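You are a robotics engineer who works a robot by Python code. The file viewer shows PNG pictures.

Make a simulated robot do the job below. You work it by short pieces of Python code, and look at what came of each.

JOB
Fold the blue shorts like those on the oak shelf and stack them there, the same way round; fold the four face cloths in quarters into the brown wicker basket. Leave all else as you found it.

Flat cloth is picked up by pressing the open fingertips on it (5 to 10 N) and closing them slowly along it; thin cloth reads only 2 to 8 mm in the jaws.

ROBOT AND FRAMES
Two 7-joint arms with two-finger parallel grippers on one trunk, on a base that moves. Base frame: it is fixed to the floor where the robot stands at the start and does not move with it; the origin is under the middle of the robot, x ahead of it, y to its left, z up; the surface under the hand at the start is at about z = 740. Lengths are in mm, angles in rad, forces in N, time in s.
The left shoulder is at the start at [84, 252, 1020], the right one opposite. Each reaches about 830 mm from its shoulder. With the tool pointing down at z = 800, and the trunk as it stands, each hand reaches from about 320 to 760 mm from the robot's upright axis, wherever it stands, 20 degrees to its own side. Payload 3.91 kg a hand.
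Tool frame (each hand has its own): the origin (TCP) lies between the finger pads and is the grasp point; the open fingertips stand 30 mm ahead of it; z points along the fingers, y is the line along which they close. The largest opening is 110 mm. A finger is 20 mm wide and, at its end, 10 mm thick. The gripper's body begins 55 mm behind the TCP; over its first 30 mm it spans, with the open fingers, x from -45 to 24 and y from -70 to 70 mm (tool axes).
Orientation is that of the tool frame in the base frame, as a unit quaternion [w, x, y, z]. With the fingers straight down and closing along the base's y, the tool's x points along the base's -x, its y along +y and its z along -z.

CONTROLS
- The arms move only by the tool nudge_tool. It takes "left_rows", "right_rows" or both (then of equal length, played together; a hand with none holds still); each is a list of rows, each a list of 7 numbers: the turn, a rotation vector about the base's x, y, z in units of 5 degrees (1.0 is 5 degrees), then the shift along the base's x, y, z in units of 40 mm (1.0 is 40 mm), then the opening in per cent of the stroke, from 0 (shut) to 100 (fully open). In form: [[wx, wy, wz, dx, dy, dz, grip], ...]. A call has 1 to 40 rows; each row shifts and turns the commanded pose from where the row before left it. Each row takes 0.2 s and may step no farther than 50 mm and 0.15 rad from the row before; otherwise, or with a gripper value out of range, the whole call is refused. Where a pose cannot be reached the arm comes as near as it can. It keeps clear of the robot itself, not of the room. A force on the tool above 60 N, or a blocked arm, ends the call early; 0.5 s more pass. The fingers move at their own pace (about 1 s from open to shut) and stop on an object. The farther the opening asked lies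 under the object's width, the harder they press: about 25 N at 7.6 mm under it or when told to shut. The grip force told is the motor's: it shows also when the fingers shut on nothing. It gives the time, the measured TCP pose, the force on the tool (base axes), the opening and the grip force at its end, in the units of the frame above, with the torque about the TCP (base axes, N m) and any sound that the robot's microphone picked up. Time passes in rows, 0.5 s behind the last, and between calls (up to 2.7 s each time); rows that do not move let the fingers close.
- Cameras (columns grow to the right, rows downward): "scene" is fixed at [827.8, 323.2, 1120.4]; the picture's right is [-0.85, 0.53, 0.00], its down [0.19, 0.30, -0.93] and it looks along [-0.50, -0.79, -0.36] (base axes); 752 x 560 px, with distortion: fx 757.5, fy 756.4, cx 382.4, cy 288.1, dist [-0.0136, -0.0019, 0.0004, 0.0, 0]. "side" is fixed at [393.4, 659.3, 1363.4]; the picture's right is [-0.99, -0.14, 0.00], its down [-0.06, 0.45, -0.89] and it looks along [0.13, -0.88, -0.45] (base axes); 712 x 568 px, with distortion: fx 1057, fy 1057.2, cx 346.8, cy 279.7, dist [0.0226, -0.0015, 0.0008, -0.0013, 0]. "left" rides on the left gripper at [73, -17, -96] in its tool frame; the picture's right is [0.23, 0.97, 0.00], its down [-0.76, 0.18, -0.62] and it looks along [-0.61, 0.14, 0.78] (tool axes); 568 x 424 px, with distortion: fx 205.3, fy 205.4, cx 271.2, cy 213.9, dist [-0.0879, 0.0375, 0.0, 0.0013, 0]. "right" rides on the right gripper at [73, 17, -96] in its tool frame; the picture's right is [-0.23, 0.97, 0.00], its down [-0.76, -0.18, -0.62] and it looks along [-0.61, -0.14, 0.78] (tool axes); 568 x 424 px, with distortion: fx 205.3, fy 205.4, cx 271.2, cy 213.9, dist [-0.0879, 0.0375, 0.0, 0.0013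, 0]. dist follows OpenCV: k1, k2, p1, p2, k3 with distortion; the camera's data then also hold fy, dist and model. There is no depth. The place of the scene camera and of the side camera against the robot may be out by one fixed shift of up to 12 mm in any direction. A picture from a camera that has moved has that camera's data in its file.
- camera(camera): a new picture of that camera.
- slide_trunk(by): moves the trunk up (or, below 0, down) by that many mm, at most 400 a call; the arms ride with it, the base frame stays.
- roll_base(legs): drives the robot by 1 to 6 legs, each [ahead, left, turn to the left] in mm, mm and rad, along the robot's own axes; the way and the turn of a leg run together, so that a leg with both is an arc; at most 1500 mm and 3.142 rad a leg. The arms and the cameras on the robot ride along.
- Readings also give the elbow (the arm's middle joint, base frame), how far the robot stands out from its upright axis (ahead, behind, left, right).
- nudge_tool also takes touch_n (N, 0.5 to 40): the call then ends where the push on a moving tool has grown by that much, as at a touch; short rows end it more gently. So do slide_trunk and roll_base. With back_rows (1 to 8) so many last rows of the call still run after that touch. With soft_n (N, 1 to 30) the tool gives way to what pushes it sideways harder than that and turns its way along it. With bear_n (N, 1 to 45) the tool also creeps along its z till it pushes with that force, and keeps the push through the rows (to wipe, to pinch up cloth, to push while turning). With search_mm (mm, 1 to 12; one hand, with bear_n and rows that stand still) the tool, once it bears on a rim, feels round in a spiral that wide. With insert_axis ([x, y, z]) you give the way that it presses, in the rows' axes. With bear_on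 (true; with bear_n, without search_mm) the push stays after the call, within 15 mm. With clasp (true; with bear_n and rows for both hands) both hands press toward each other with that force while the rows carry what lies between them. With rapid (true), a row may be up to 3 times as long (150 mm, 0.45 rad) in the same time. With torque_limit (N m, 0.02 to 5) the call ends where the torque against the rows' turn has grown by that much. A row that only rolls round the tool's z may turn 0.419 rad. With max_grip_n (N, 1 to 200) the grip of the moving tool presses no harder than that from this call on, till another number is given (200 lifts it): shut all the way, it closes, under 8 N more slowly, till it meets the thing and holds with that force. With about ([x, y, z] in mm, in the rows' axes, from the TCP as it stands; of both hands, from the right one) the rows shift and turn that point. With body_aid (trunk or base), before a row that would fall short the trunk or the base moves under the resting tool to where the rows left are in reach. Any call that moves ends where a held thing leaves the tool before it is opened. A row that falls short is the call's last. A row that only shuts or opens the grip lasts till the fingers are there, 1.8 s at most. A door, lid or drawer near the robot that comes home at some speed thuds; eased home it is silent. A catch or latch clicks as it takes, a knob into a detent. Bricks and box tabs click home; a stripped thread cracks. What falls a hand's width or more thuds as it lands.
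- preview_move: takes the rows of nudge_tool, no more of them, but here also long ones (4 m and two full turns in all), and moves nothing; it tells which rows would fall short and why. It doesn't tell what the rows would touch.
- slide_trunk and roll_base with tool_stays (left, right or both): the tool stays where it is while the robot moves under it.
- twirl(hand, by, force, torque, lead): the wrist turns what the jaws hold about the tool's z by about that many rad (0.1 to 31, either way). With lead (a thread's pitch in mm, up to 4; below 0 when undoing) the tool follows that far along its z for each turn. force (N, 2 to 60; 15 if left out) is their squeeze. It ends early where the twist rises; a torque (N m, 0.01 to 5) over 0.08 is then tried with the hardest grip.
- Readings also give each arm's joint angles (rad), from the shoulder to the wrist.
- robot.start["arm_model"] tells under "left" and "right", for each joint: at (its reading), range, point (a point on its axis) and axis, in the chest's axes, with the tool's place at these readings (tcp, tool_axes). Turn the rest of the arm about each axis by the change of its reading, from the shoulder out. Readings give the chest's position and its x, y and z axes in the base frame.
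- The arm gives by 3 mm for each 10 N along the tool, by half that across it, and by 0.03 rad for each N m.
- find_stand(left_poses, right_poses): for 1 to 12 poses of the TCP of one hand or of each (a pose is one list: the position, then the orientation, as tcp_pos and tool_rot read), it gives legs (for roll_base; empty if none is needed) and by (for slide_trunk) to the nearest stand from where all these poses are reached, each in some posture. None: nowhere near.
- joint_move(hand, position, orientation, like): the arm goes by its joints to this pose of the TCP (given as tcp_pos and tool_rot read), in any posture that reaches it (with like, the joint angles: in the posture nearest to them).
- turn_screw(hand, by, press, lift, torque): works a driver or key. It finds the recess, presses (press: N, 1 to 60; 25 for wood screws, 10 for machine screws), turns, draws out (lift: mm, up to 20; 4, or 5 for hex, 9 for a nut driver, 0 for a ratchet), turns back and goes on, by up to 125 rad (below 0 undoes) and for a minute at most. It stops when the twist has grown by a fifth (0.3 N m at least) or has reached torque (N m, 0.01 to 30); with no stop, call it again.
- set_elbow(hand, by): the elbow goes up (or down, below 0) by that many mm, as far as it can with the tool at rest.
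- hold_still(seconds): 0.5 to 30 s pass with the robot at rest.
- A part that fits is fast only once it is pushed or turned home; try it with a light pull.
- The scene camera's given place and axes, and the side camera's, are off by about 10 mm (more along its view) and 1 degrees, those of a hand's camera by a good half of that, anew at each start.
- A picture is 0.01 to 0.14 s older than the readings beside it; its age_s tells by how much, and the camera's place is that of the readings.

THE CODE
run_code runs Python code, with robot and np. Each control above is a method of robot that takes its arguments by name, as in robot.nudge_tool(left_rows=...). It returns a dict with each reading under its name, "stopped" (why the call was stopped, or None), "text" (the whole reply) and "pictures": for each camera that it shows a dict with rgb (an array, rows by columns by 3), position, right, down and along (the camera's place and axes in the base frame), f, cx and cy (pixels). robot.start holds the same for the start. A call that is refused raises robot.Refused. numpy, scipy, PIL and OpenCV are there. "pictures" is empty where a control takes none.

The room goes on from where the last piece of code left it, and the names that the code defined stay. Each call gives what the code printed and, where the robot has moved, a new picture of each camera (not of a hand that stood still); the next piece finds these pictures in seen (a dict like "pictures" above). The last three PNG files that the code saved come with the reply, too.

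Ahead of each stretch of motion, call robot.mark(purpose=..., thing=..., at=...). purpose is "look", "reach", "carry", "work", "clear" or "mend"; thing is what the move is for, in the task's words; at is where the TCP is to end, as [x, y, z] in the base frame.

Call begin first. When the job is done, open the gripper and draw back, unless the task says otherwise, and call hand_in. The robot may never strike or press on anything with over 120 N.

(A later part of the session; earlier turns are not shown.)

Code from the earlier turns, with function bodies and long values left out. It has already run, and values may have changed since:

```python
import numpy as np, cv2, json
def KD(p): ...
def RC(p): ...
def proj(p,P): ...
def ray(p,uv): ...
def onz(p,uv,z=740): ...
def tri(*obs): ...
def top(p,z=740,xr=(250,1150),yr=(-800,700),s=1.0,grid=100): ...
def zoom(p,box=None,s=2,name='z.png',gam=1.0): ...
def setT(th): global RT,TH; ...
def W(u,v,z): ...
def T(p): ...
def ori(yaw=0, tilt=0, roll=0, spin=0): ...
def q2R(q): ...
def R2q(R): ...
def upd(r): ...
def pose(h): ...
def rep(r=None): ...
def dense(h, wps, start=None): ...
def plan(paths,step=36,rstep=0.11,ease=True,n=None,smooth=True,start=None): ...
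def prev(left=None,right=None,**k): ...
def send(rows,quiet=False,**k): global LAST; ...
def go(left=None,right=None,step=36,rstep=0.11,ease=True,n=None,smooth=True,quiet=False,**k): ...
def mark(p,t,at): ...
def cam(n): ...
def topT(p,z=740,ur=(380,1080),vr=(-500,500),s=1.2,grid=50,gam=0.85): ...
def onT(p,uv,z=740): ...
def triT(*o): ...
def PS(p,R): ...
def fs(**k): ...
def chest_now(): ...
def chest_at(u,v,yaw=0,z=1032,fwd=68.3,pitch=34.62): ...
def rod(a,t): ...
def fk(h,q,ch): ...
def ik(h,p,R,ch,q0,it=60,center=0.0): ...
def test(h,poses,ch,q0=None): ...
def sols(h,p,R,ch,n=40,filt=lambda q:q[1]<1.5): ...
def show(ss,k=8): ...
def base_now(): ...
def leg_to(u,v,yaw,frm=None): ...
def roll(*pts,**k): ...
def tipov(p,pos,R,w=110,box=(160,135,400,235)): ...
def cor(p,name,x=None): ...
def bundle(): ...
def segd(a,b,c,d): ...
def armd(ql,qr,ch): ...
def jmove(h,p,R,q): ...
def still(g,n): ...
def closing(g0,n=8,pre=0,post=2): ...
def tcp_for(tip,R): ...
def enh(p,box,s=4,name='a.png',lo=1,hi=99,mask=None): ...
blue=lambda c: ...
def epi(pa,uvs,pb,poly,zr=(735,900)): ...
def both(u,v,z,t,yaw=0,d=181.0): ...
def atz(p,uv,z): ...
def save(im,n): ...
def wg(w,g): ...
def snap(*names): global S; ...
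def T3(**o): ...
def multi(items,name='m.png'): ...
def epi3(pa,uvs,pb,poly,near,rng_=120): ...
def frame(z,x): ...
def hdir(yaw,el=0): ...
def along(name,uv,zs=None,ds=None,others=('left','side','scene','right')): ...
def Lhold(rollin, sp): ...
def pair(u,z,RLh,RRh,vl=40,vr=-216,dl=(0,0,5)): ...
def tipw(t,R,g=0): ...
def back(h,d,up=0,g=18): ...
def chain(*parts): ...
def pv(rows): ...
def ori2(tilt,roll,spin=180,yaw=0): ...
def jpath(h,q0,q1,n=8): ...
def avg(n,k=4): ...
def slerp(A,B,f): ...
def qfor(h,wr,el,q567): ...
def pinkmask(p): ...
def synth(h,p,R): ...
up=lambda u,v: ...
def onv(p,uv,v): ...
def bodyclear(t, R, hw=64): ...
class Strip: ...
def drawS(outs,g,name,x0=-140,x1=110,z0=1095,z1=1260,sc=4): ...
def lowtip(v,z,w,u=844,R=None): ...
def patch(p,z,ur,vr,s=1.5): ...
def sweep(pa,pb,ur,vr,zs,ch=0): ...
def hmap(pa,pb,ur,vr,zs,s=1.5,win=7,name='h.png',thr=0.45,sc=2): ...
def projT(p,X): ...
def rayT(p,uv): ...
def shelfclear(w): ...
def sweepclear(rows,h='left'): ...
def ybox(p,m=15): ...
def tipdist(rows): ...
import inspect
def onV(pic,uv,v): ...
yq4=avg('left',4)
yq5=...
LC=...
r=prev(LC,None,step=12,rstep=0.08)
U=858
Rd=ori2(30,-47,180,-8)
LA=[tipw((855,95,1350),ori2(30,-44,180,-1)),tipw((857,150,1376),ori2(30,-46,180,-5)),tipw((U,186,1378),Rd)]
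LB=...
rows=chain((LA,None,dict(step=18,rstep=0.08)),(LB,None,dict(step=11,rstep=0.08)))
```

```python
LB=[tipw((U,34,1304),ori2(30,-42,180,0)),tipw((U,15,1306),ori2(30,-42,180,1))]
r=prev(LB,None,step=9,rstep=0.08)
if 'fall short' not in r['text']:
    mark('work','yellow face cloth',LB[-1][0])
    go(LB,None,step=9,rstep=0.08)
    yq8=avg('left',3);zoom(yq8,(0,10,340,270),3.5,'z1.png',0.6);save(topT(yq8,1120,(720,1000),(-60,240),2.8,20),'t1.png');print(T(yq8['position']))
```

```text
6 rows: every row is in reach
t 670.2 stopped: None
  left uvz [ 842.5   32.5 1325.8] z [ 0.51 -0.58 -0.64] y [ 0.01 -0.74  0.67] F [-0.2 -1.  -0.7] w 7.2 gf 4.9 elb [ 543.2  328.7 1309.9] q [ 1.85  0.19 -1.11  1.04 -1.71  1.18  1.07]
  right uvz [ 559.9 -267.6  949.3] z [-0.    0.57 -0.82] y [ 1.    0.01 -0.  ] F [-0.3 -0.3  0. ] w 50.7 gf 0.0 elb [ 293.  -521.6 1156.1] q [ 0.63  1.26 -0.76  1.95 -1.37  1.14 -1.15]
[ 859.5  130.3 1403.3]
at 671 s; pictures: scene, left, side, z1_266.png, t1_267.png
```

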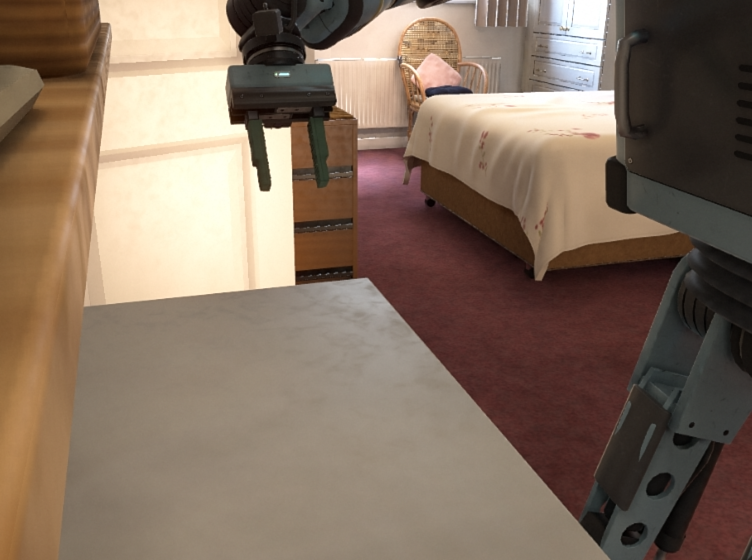

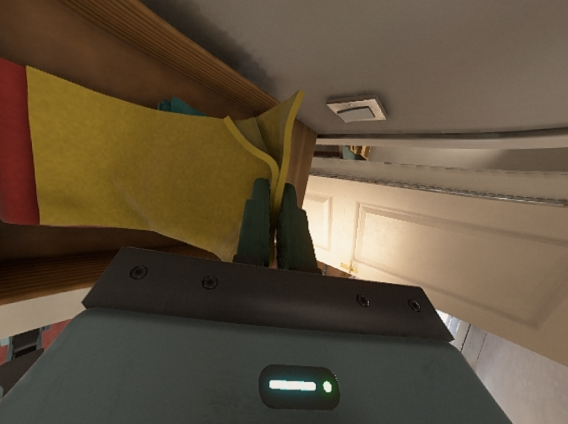

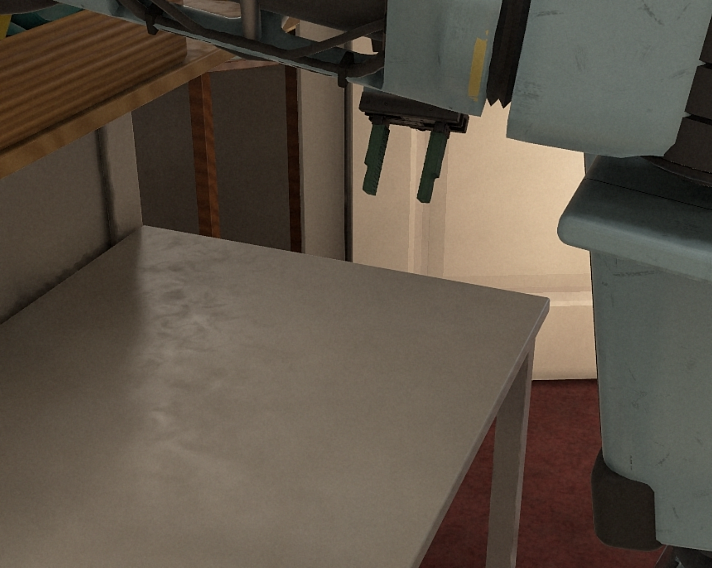

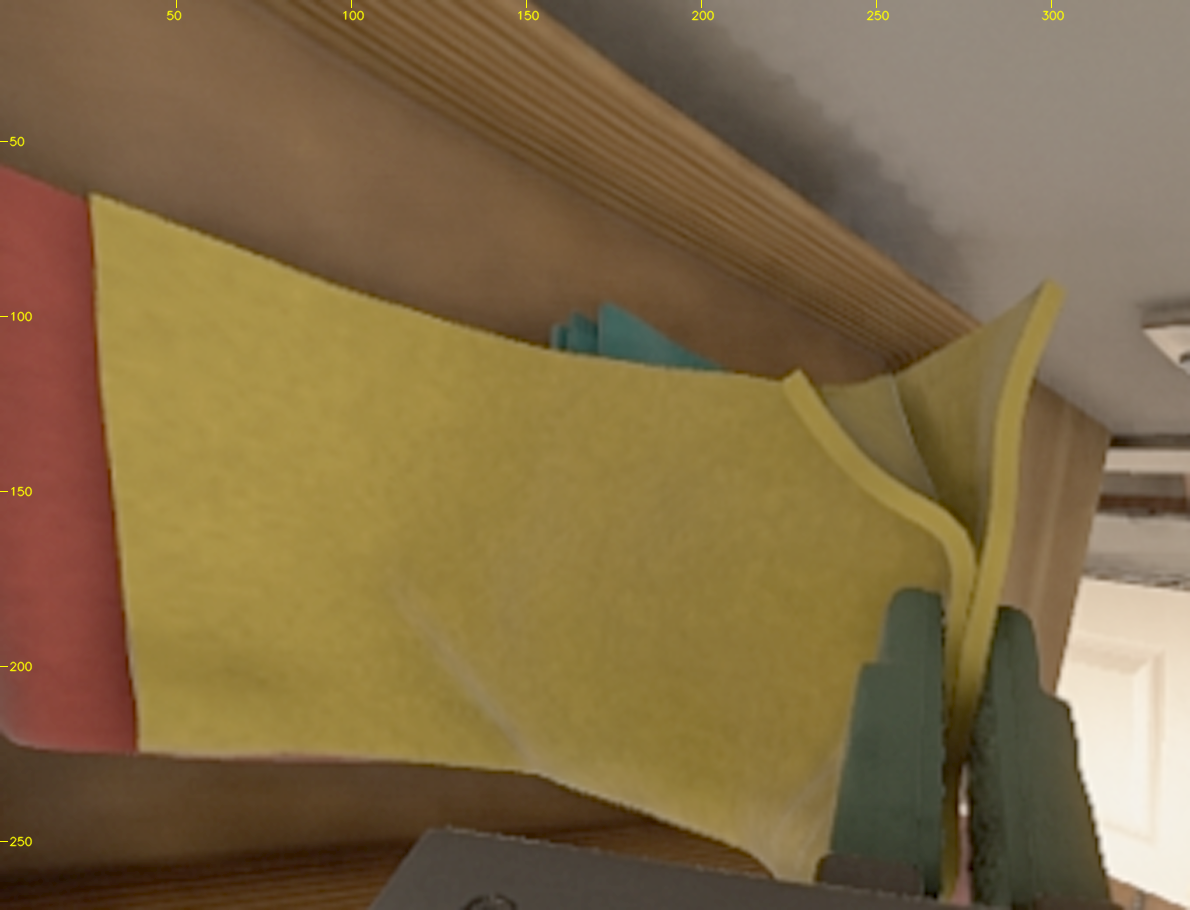

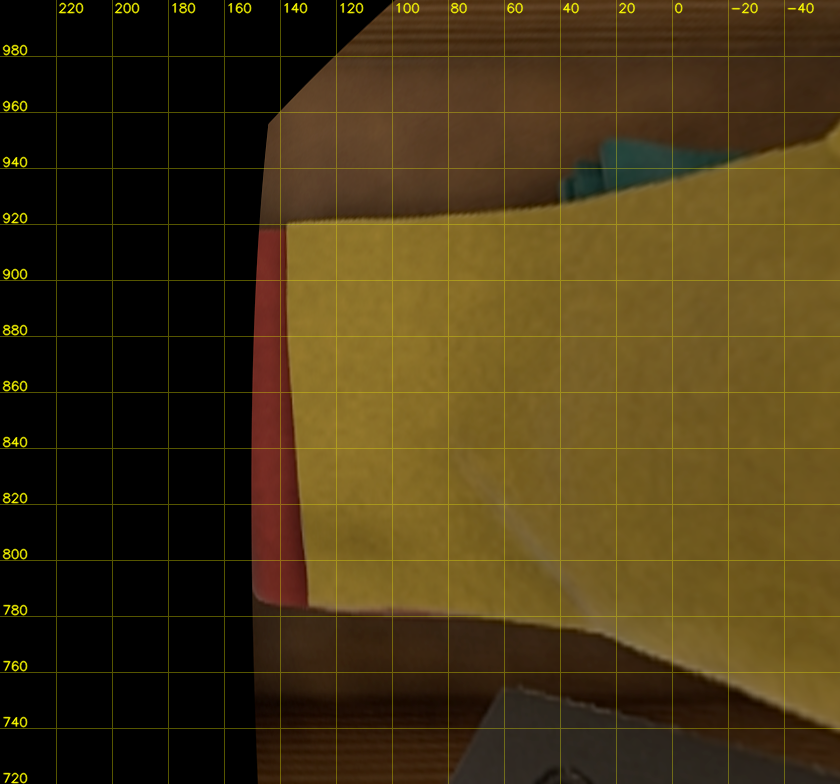

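```python
Rd=ori2(30,-47,180,-8)
LA=[tipw((U,85,1343),ori2(30,-44,180,-1)),tipw((U,148,1375),ori2(30,-46,180,-5)),tipw((U,186,1378),Rd)]
LB=[tipw((U,188,1365),Rd),tipw((U,172,1356),Rd),tipw((U,138,1348),ori2(30,-46,180,-7)),tipw((U,105,1338),ori2(30,-44,180,-4)),tipw((U,74,1323),ori2(30,-42,180,-2)),tipw((U,45,1302),ori2(30,-42,180,0)),tipw((U,36,1285),ori2(30,-42,180,0))]
rows=chain((LA,None,dict(step=20,rstep=0.08)),(LB,None,dict(step=11,rstep=0.08)))
if pv(rows):
    mark('mend','yellow face cloth',LB[-1][0])
    send(rows)
    yq9=avg('left',3);zoom(yq9,(0,10,340,270),3.5,'z1.png',0.6);save(topT(yq9,1120,(720,1000),(-60,240),2.8,20),'t1.png');print(T(yq9['position']))
```

```text
30 rows: every row is in reach
t 677.0 stopped: None
  left uvz [ 842.9   53.4 1304.7] z [ 0.5  -0.58 -0.65] y [ 0.   -0.74  0.67] F [-0.3 -0.7 -0.6] w 7.2 gf 4.7 elb [ 542.5  350.3 1295. ] q [ 1.81  0.26 -1.12  1.12 -1.7   1.16  1.05]
  right uvz [ 560.  -267.4  949.4] z [-0.    0.57 -0.82] y [ 1.    0.01 -0.  ] F [-0.5 -0.7 -0.3] w 50.7 gf 0.0 elb [ 293.  -521.6 1156.1] q [ 0.63  1.26 -0.76  1.95 -1.37  1.14 -1.15]
[ 861.2  150.2 1381.9]
at 677 s; pictures: scene, left, side, z1_268.png, t1_269.png
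```

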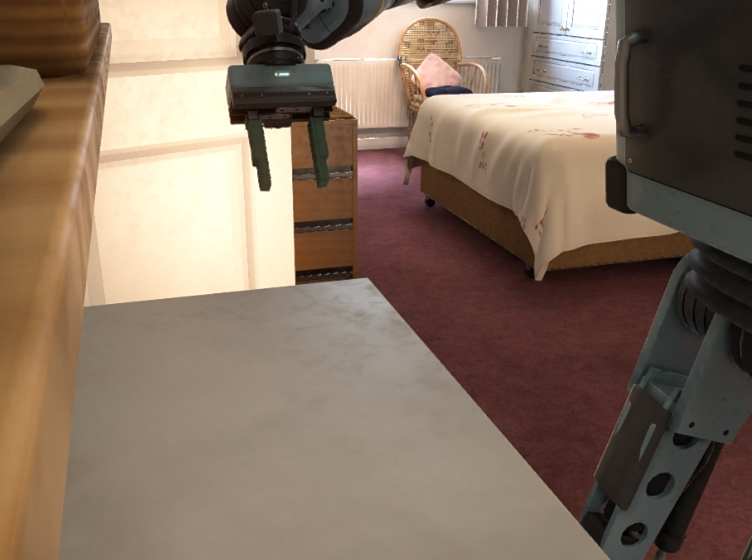

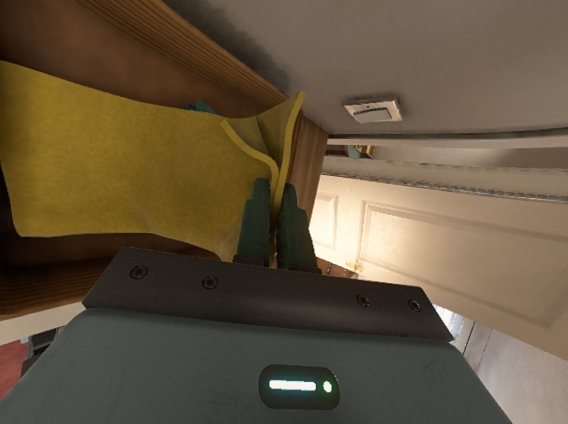

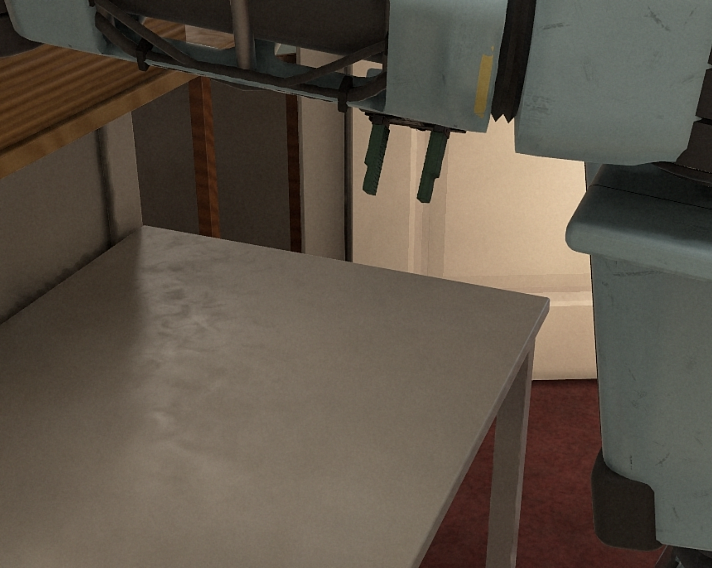

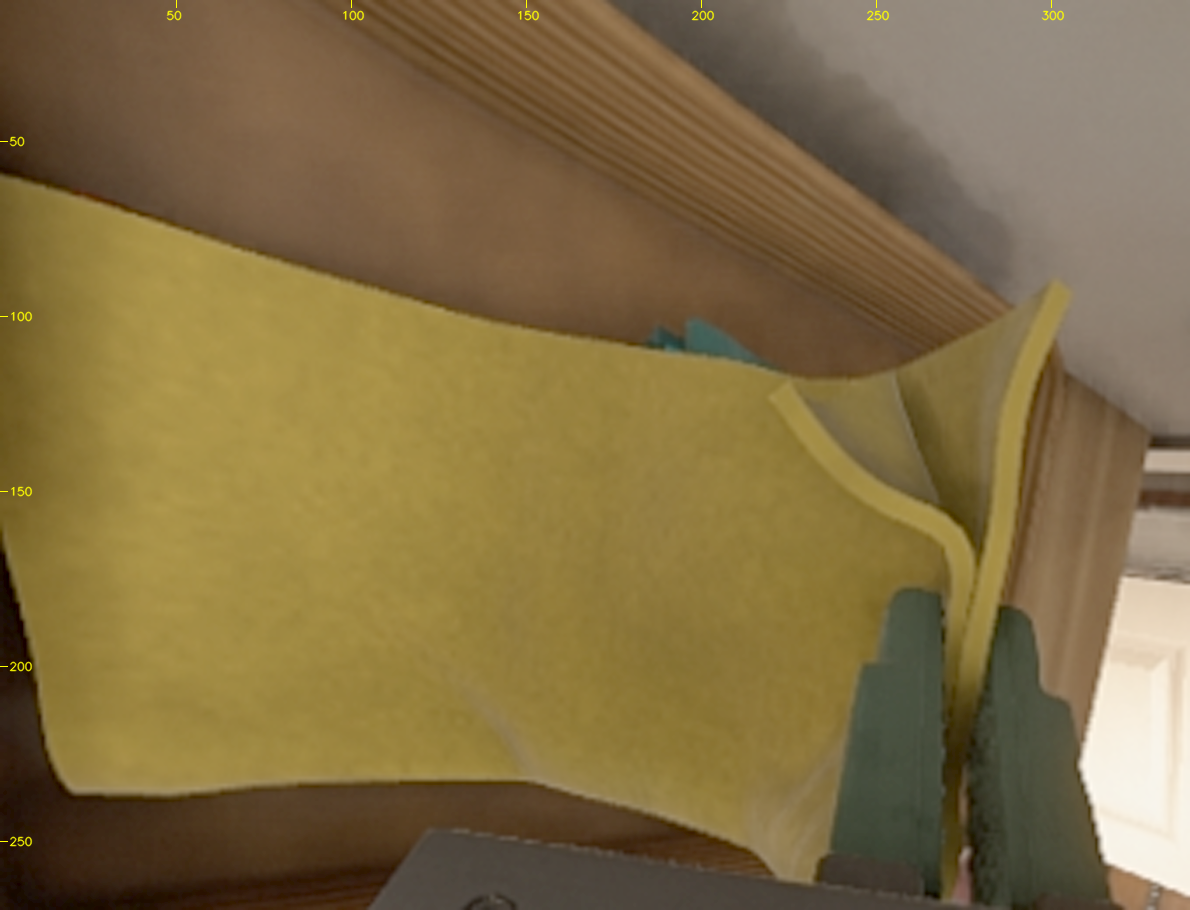

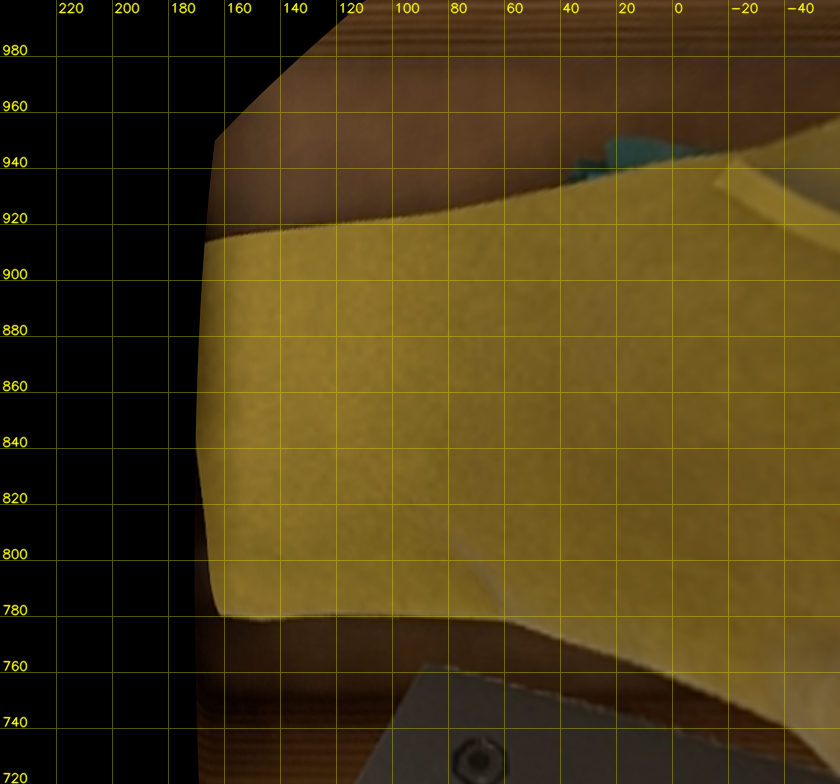

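```python
def boxd(P,lo,hi):
    lo=np.array(lo);hi=np.array(hi)
    d=np.maximum(np.maximum(lo-P,P-hi),0);o=np.linalg.norm(d,axis=1)
    ins=np.minimum(P-lo,hi-P).min(1)
    return np.where(o>0,o,-ins)
def clr(t,R,hw=70):
    p=tcp_for(W(*t),R)
    pts=np.array([T(p+R.apply([x,y,z])) for x in np.linspace(-45,24,8) for y in np.linspace(-hw,hw,29) for z in(-55,-70,-85)])
    fing=np.array([T(p+R.apply([x,y*w,z])) for x in(-10,10) for y in(-1,1) for z,w in((30,18),(10,20),(-10,24),(-30,26),(-50,30))])
    A=np.vstack([pts,fing])
    return dict(left=boxd(A,(733,176,1000),(993,188,1162)).min().round(),front=boxd(A,(733,-140,1000),(745,188,1162)).min().round(),shorts=boxd(A,(735,222,1000),(1010,530,1165)).min().round(),low=pts[:,2].min().round())
for t,ro in(((856,145,1140),-25),((856,145,1140),-20),((856,145,1140),-15),((856,145,1145),-22),((856,132,1152),-25),((856,132,1152),-30),((856,110,1167),-35),((856,110,1167),-40),((856,80,1188),-43)):
    print(t,ro,{k:float(v) for k,v in clr(t,ori2(30,ro,180,2)).items()})
# height of the shorts' stack near its right edge, from two of the last pictures
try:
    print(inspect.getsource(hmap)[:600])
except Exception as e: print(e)
```

```text
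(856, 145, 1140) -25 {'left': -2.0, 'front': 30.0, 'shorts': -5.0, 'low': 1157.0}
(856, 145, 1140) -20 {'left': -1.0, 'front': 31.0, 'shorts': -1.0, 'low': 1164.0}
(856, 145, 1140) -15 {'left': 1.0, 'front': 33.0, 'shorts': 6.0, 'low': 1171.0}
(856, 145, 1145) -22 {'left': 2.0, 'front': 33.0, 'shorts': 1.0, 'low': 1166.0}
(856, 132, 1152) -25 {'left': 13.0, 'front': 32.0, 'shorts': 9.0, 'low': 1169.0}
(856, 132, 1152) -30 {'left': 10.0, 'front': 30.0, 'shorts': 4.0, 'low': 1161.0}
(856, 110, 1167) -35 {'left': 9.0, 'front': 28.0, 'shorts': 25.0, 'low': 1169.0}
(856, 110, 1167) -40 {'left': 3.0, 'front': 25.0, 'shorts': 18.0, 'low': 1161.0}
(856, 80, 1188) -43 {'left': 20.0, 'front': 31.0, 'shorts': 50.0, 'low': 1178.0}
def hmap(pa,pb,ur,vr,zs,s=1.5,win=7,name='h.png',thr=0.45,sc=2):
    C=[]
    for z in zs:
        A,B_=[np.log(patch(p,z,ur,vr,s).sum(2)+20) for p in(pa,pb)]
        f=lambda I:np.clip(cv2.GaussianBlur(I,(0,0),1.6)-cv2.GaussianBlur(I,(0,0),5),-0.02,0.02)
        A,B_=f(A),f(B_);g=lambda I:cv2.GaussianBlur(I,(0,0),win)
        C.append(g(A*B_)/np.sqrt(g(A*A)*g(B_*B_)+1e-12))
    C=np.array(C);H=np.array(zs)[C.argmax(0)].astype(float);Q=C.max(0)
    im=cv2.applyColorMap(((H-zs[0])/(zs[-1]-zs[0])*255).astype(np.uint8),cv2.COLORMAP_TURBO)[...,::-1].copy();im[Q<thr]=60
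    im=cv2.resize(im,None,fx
at 677 s; pictures: none, as the robot has not moved
```

```python
try:
    out=hmap(yq4,yq5,(740,980),(150,330),list(range(1085,1185,5)),name='h.png')
    H,Q=out[0],out[1]
    print(H.shape)
    print(np.where(Q>0.5,H,0)[::25,::20].astype(int))
except Exception as e: print('err',e)
# finger outline in tool frame from the hand picture
def toolpt(pic,uv,x):
    p,R=pose('left');o,d=rayT(pic,uv)
    o=R.inv().apply(W(*o)-p);d=R.inv().apply(W(*d)-W(0,0,0));t=(x-o[0])/d[0];return (o+t*d).round(1)
for uv in[(254,179),(252,199),(246,200),(240,240),(237,254),(268,180),(268,250),(293,185),(297,208),(305,211),(316,265),(284,184)]:
    print(uv,toolpt(yq9,uv,10))
```

```text
(360, 270)
[[   0    0    0    0    0    0 1170 1165 1115 1090 1105 1100 1165 1165]
 [   0    0    0    0    0    0    0 1165 1130 1105 1095 1095 1165 1180]
 [   0    0    0    0    0    0 1140    0 1095 1085 1085 1095 1165 1145]
 [   0    0    0    0    0    0    0 1125 1110 1100 1115 1100 1165 1150]
 [   0    0    0    0    0    0 1155 1120 1110 1105 1095 1095 1155    0]
 [   0    0    0    0    0    0 1140    0 1095 1085 1085 1100 1155 1155]
 [   0    0    0    0    0    0    0 1125 1100 1105 1085 1095 1150 1155]
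 [   0    0    0    0    0    0 1135 1130 1120 1105 1085 1095 1180 1150]
 [   0    0    0    0    0    0    0 1135 1120 1105 1085 1120 1180 1155]
 [   0    0    0    0    0    0 1155 1130 1105 1105 1085 1125 1150 1130]
 [   0    0    0    0    0    0 1165 1130 1105 1105 1085 1130 1160 1155]
 [   0    0    0    0    0    0    0 1115 1180 1110 1085 1135 1155 1095]
 [   0    0    0    0    0    0    0 1120 1140 1115 1085 1105 1160 1095]
 [   0    0    0    0    0    0    0 1115    0 1100 1105 1095 1160 1145]
 [   0    0    0    0    0    0    0 1100 1110 1095 1085 1165 1160 1180]]
(254, 179) [ 10.  -16.   24.2]
(252, 199) [ 10.  -15.8   0.7]
(246, 200) [ 10.  -19.1  -1.3]
(240, 240) [ 10.  -19.1 -32.6]
(237, 254) [ 10.  -19.5 -40.7]
(268, 180) [10.  -6.5 26.4]
(268, 250) [ 10.   -6.4 -36.1]
(293, 185) [10.  11.2 26.2]
(297, 208) [10.  11.  -0.4]
(305, 211) [10.  15.7 -2. ]
(316, 265) [ 10.   15.1 -41. ]
(284, 184) [10.   4.7 25.1]
at 677 s; pictures: h_270.png
```

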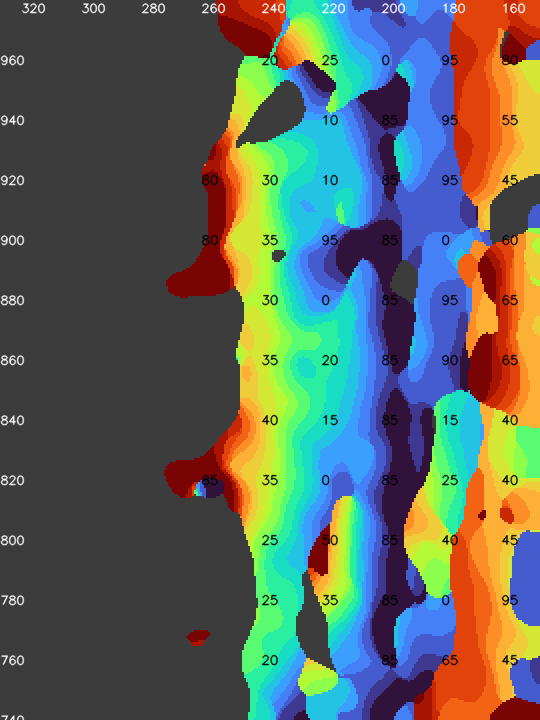

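```python
U=857
LD=[tipw((U,22,1260),ori2(30,-43,180,1)),tipw((U,22,1236),ori2(30,-44,180,1)),tipw((U,45,1211),ori2(30,-45,180,2)),tipw((U,78,1190),ori2(30,-41,180,2)),tipw((U,108,1171),ori2(30,-33,180,2))]
print(clr((U,108,1171),ori2(30,-33,180,2)))
r=prev(LD,None,step=13,rstep=0.08)
if 'fall short' not in r['text']:
    mark('work','yellow face cloth',tcp_for(W(U,140,1142),ori2(30,-20,180,2)))
    go(LD,None,step=13,rstep=0.08)
    yq10=avg('left',3);zoom(yq10,(80,10,420,280),3.3,'z1.png',0.6);save(topT(yq10,1122,(720,1000),(-60,240),2.8,20),'t1.png');print(T(yq10['position']))
```

```text
{'left': np.float64(14.0), 'front': np.float64(31.0), 'shorts': np.float64(31.0), 'low': np.float64(1176.0)}
14 rows: every row is in reach
t 680.3 stopped: None
  left uvz [ 841.7  122.4 1193. ] z [ 0.52 -0.45 -0.73] y [ 0.03 -0.84  0.54] F [-0.1 -1.4 -0.6] w 7.2 gf 4.0 elb [ 527.7  410.3 1244. ] q [ 1.66  0.44 -1.21  1.34 -1.82  1.13  1.06]
  right uvz [ 559.9 -267.5  949.4] z [-0.    0.57 -0.82] y [ 1.    0.01 -0.  ] F [-0.5 -0.6 -0.4] w 50.7 gf 0.0 elb [ 293.  -521.6 1156.1] q [ 0.63  1.26 -0.76  1.95 -1.37  1.14 -1.15]
[ 856.3  206.2 1284.8]
at 681 s; pictures: scene, left, side, z1_271.png, t1_272.png
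```

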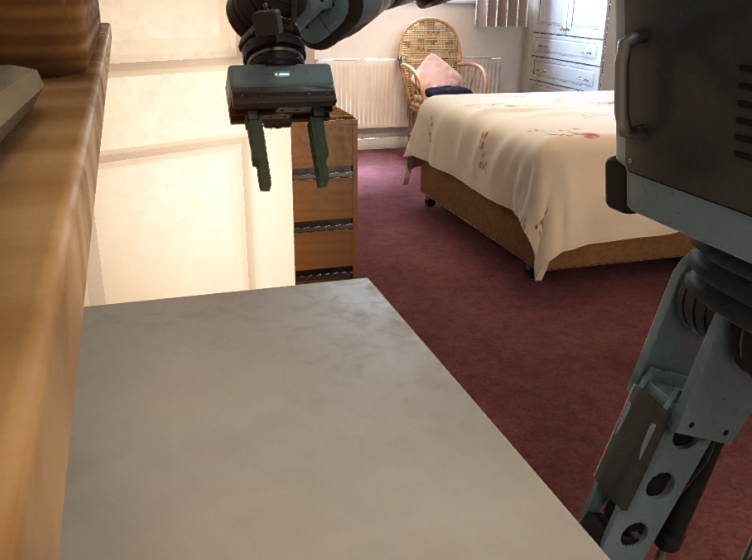

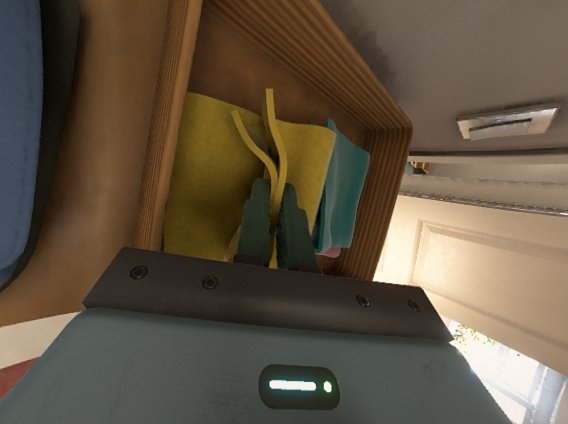

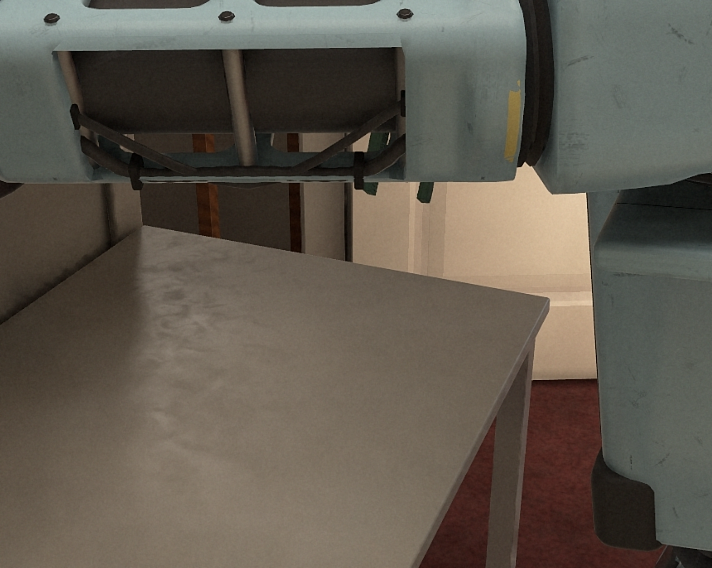

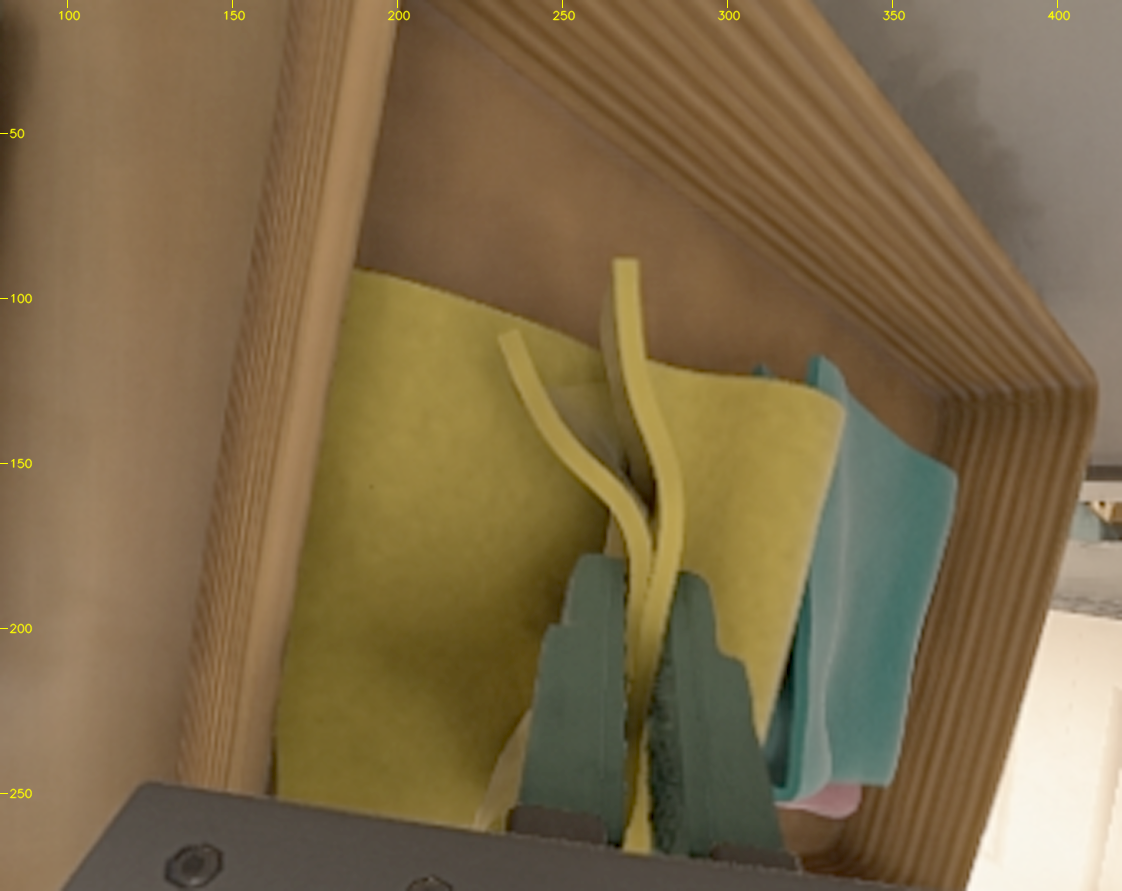

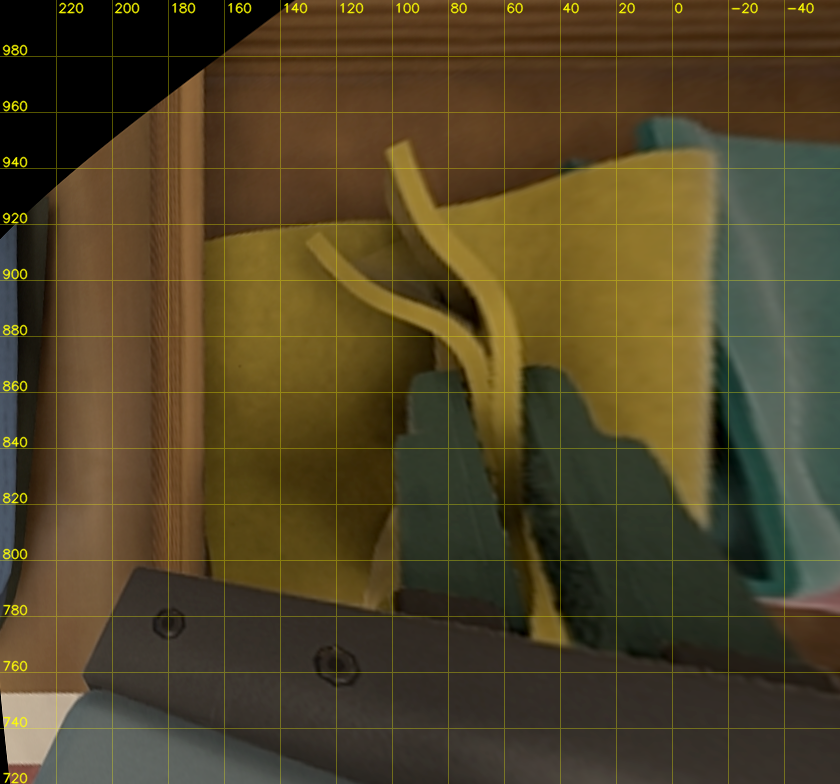

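```python
Rf=ori2(30,-22,180,2)
LD=[tipw((U,126,1156),ori2(30,-27,180,2)),tipw((U,139,1144),Rf)]
print(clr((U,139,1144),Rf))
r=prev(LD,None,step=8,rstep=0.05)
if 'fall short' not in r['text']:
    go(LD,None,step=8,rstep=0.05)
    yq11=avg('left',3);zoom(yq11,(120,10,440,280),3.3,'z1.png',0.6);save(topT(yq11,1125,(720,1000),(-60,240),2.8,20),'t1.png');print(T(yq11['position']))
```

```text
{'left': np.float64(5.0), 'front': np.float64(32.0), 'shorts': np.float64(2.0), 'low': np.float64(1165.0)}
6 rows: every row is in reach
t 682.5 stopped: None
  left uvz [ 841.5  147.9 1167.5] z [ 0.51 -0.31 -0.8 ] y [ 0.03 -0.93  0.37] F [-0. -1.  0.] w 7.2 gf 3.9 elb [ 526.6  414.2 1247.9] q [ 1.68  0.46 -1.29  1.34 -1.88  1.21  1.02]
  right uvz [ 559.9 -267.5  949.3] z [-0.    0.57 -0.82] y [ 1.    0.01 -0.  ] F [-0.5 -0.6 -0.3] w 50.7 gf 0.0 elb [ 293.  -521.6 1156.1] q [ 0.63  1.26 -0.76  1.95 -1.37  1.14 -1.15]
[ 856.3  213.4 1273.5]
at 683 s; pictures: scene, left, side, z1_273.png, t1_274.png
```

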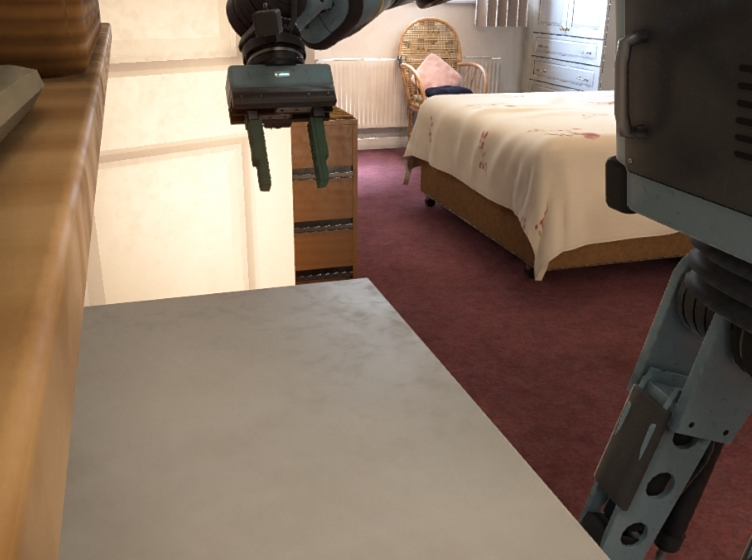

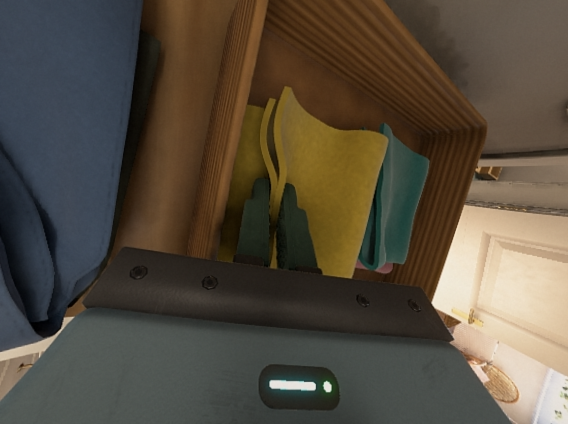

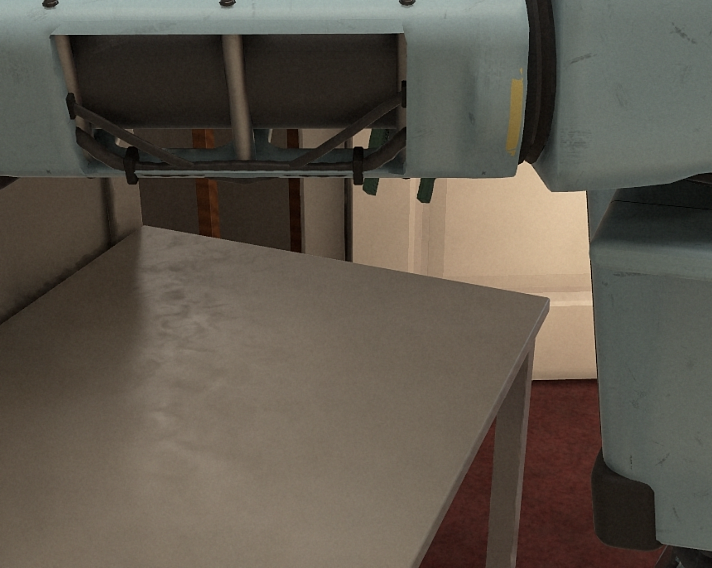

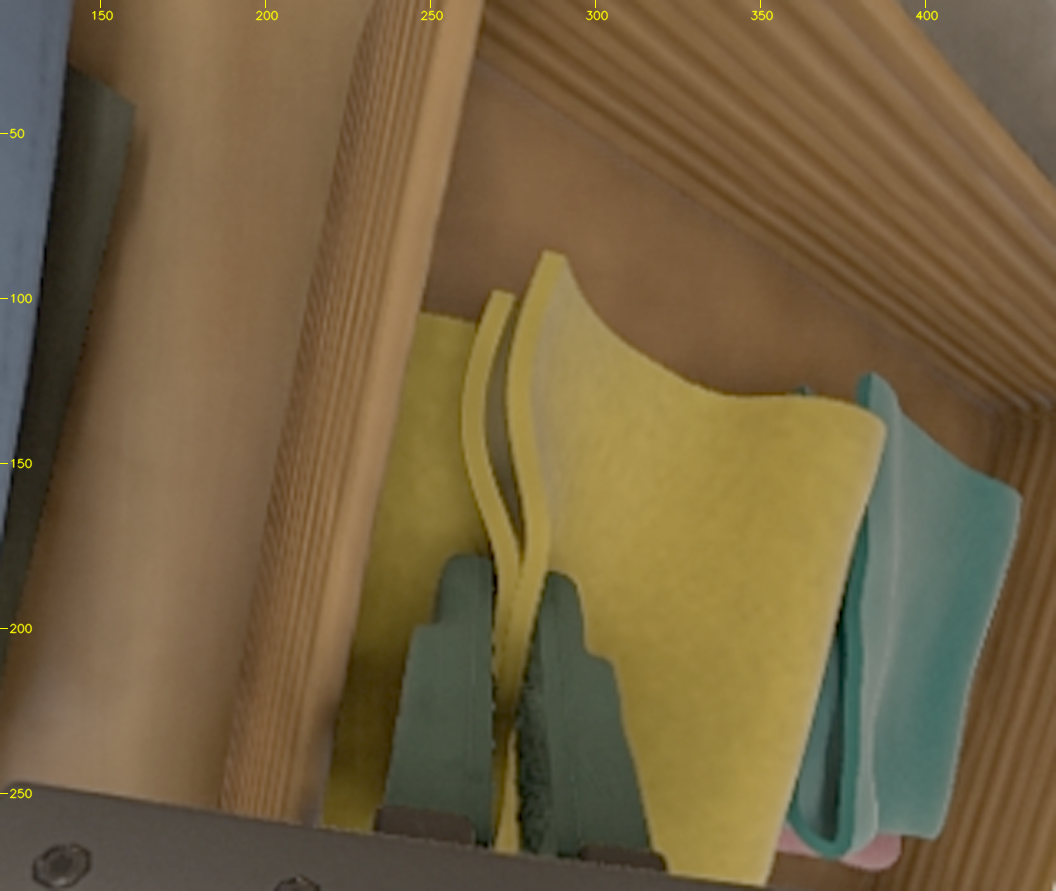

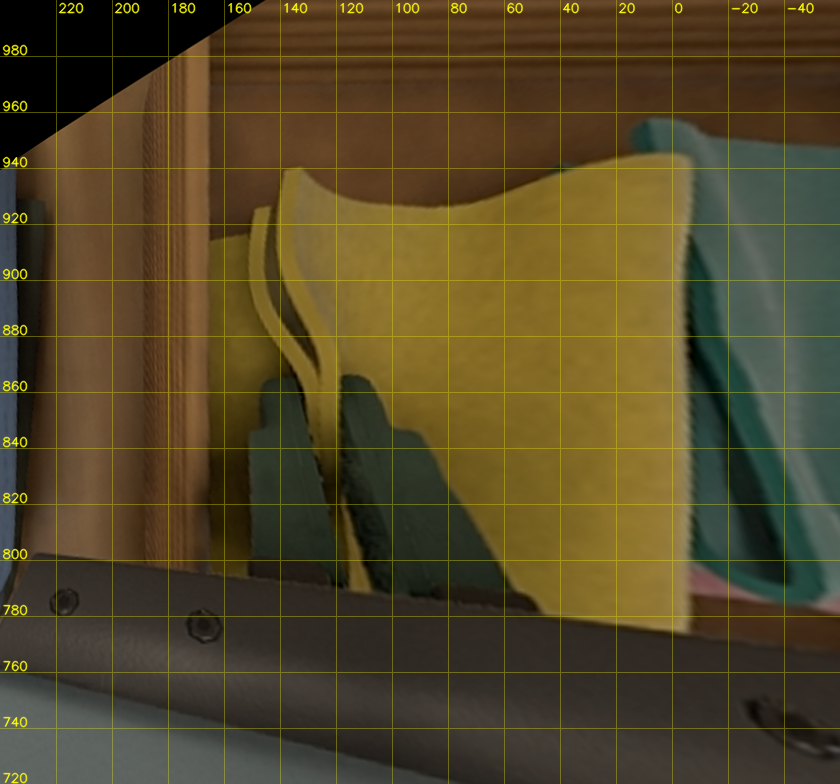

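```python
p,R=pose('left')
pp=p-Rf.apply([0,0,42])+[0,0,3]
L1=[(pp,Rf,16)]
Rl=ori2(30,-15,180,2)
L2=[(W(808,140,1250),ori2(30,-19,180,2),25),(W(796,95,1300),Rl,40)]
rows=chain((L1,None,dict(step=12)),(L2,None,dict(step=25,rstep=0.08)))
rows['left_rows']=still(14,3)+rows['left_rows']
for r_ in rows['left_rows'][3:]: r_[6]=max(r_[6],15)
if pv(rows):
    mark('clear','yellow face cloth',L2[-1][0]);send(rows)
    yr1=avg('left',6);zoom(yr1,(120,20,440,280),3.5,'z1.png',0.7)
    save(topT(yr1,1135,(720,1000),(-160,200),2.5,20),'t1.png');print(T(yr1['position']))
```

```text
14 rows: every row is in reach
t 686.2 stopped: None
  left uvz [ 795.6   95.  1300. ] z [ 0.51 -0.21 -0.84] y [ 0.03 -0.97  0.26] F [-0.4 -0.8 -0.5] w 44.1 gf 0.1 elb [ 532.6  361.  1333.1] q [ 1.94  0.29 -1.26  1.28 -1.81  1.51  1.09]
  right uvz [ 560.  -267.3  949.3] z [-0.    0.57 -0.82] y [ 1.    0.01 -0.  ] F [-0.4 -0.6 -0.2] w 50.7 gf 0.1 elb [ 293.  -521.4 1155. ] q [ 0.63  1.26 -0.76  1.95 -1.37  1.14 -1.15]
[ 811.8  146.5 1413. ]
at 686 s; pictures: scene, left, side, z1_275.png, t1_276.png
```

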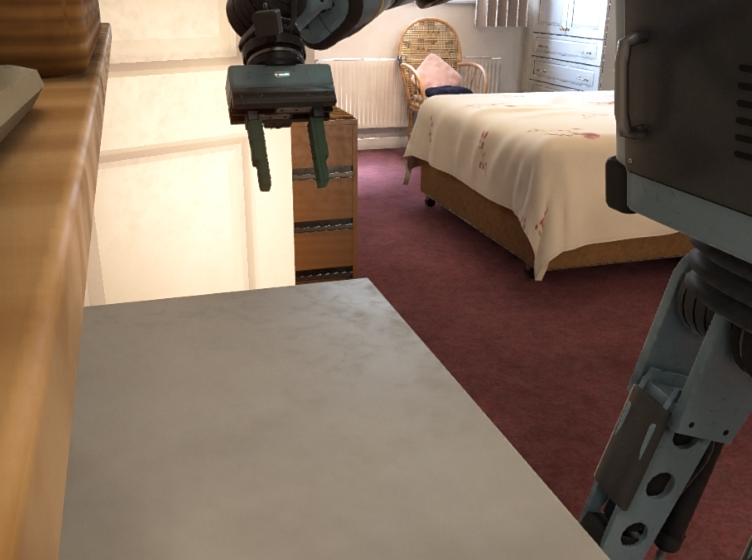

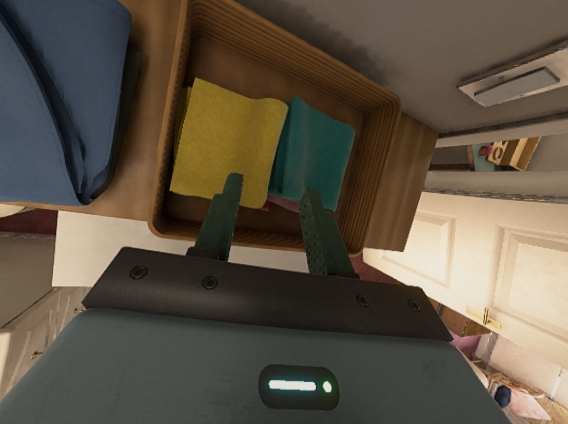

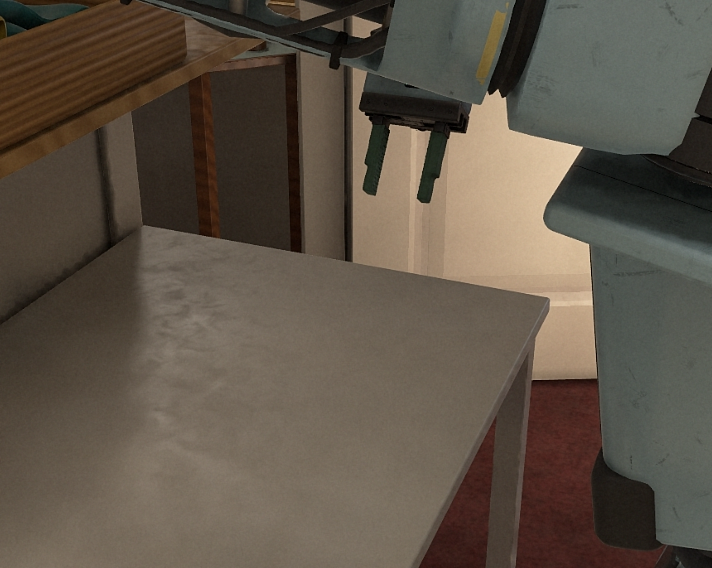

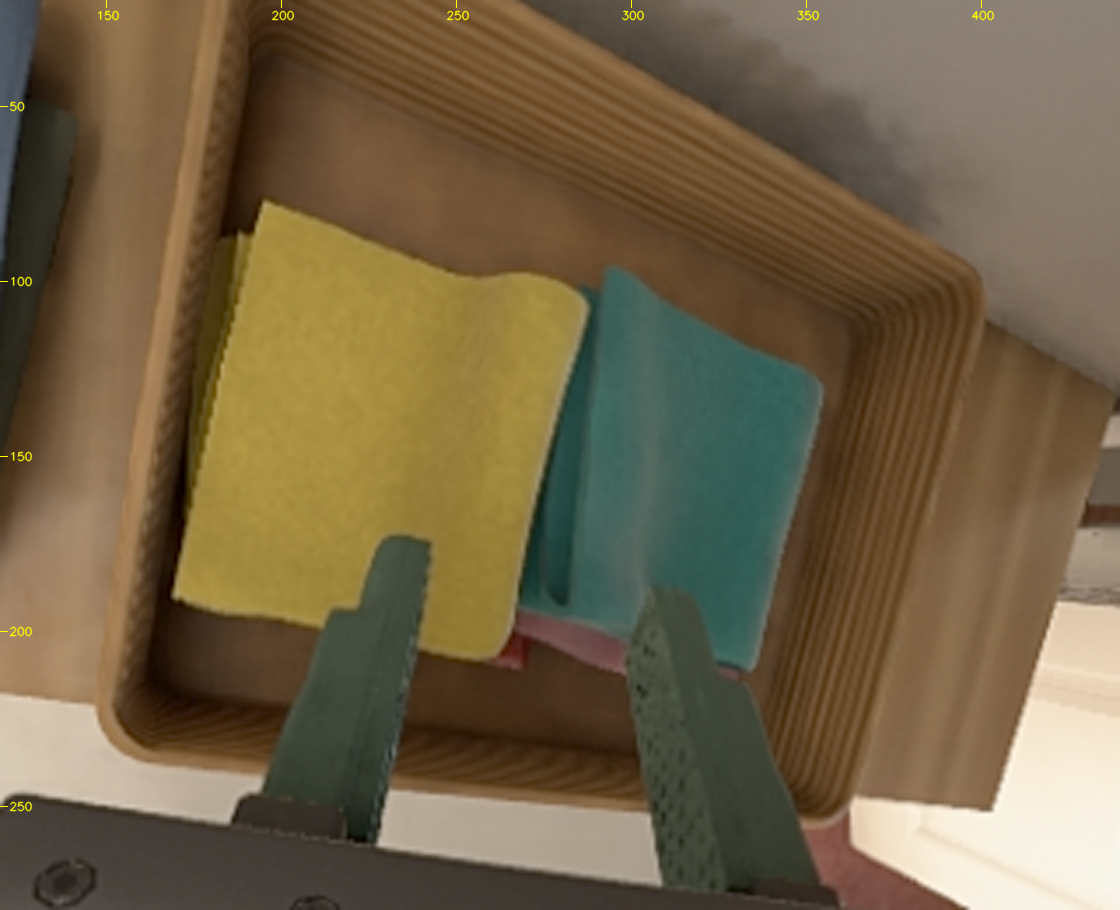

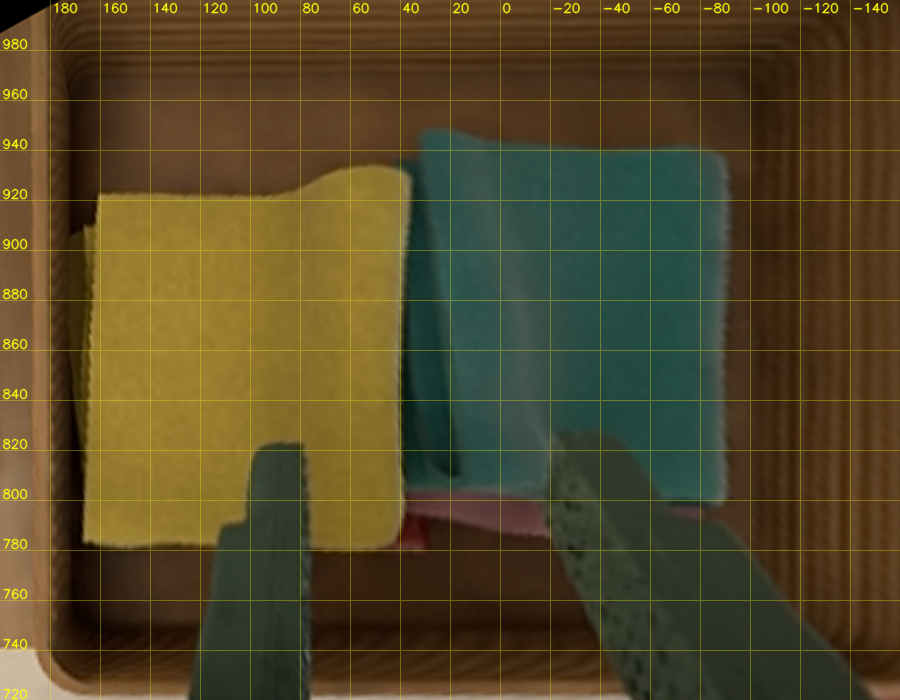

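```python
R1_=ori2(38,-6,180,4);R2_=ori2(42,0,180,5)
La=[(W(745,230,1315),R1_,60),(W(705,330,1300),R2_,80)]
Lb=[(W(600,335,1270),R2_,90)]
test('left',[w[:2] for w in La+Lb],chest_now())
r=prev(La+Lb,None,step=32)
if 'fall short' not in r['text']:
    mark('clear','yellow face cloth',Lb[-1][0])
    go(La,None,step=32)
    fs1=avg('left',6);zoom(fs1,(80,0,500,290),2.7,'z1.png',0.65)
    save(topT(fs1,1130,(700,1050),(150,600),2.2,50,0.65),'t1.png');print(T(fs1['position']))
```

```text
left [ 745.  230. 1315.] err 0.0 0.0 q [ 1.98  0.67 -1.27  1.71 -1.86  1.61  1.1 ] elbow [ 483.  477. 1333.] wrist [ 627.  238. 1464.]
left [ 705.  330. 1300.] err 0.0 0.0 q [ 1.96  0.97 -1.27  1.95 -1.9   1.61  1.01] elbow [ 420.  550. 1313.] wrist [ 578.  319. 1441.]
left [ 600.  335. 1270.] err 0.0 0.0 q [ 1.96  1.18 -1.22  2.35 -1.81  1.67  1.19] elbow [ 362.  589. 1300.] wrist [ 473.  324. 1411.]
13 rows: every row is in reach
t 688.5 stopped: None
  left uvz [ 705.3  329.6 1299.9] z [ 0.67  0.05 -0.74] y [ 0.08 -1.    0.  ] F [-0.3 -0.9 -0.7] w 88.1 gf 0.1 elb [ 419.2  550.3 1312.1] q [ 1.96  0.97 -1.27  1.95 -1.9   1.61  1.  ]
  right uvz [ 559.9 -267.6  949.2] z [-0.    0.57 -0.82] y [ 1.    0.01 -0.  ] F [-0.  -0.3 -0.4] w 50.7 gf 0.1 elb [ 292.8 -521.4 1156.1] q [ 0.63  1.26 -0.76  1.95 -1.37  1.14 -1.15]
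[ 695.6  348.8 1423.1]
at 689 s; pictures: scene, left, side, z1_277.png, t1_278.png
```

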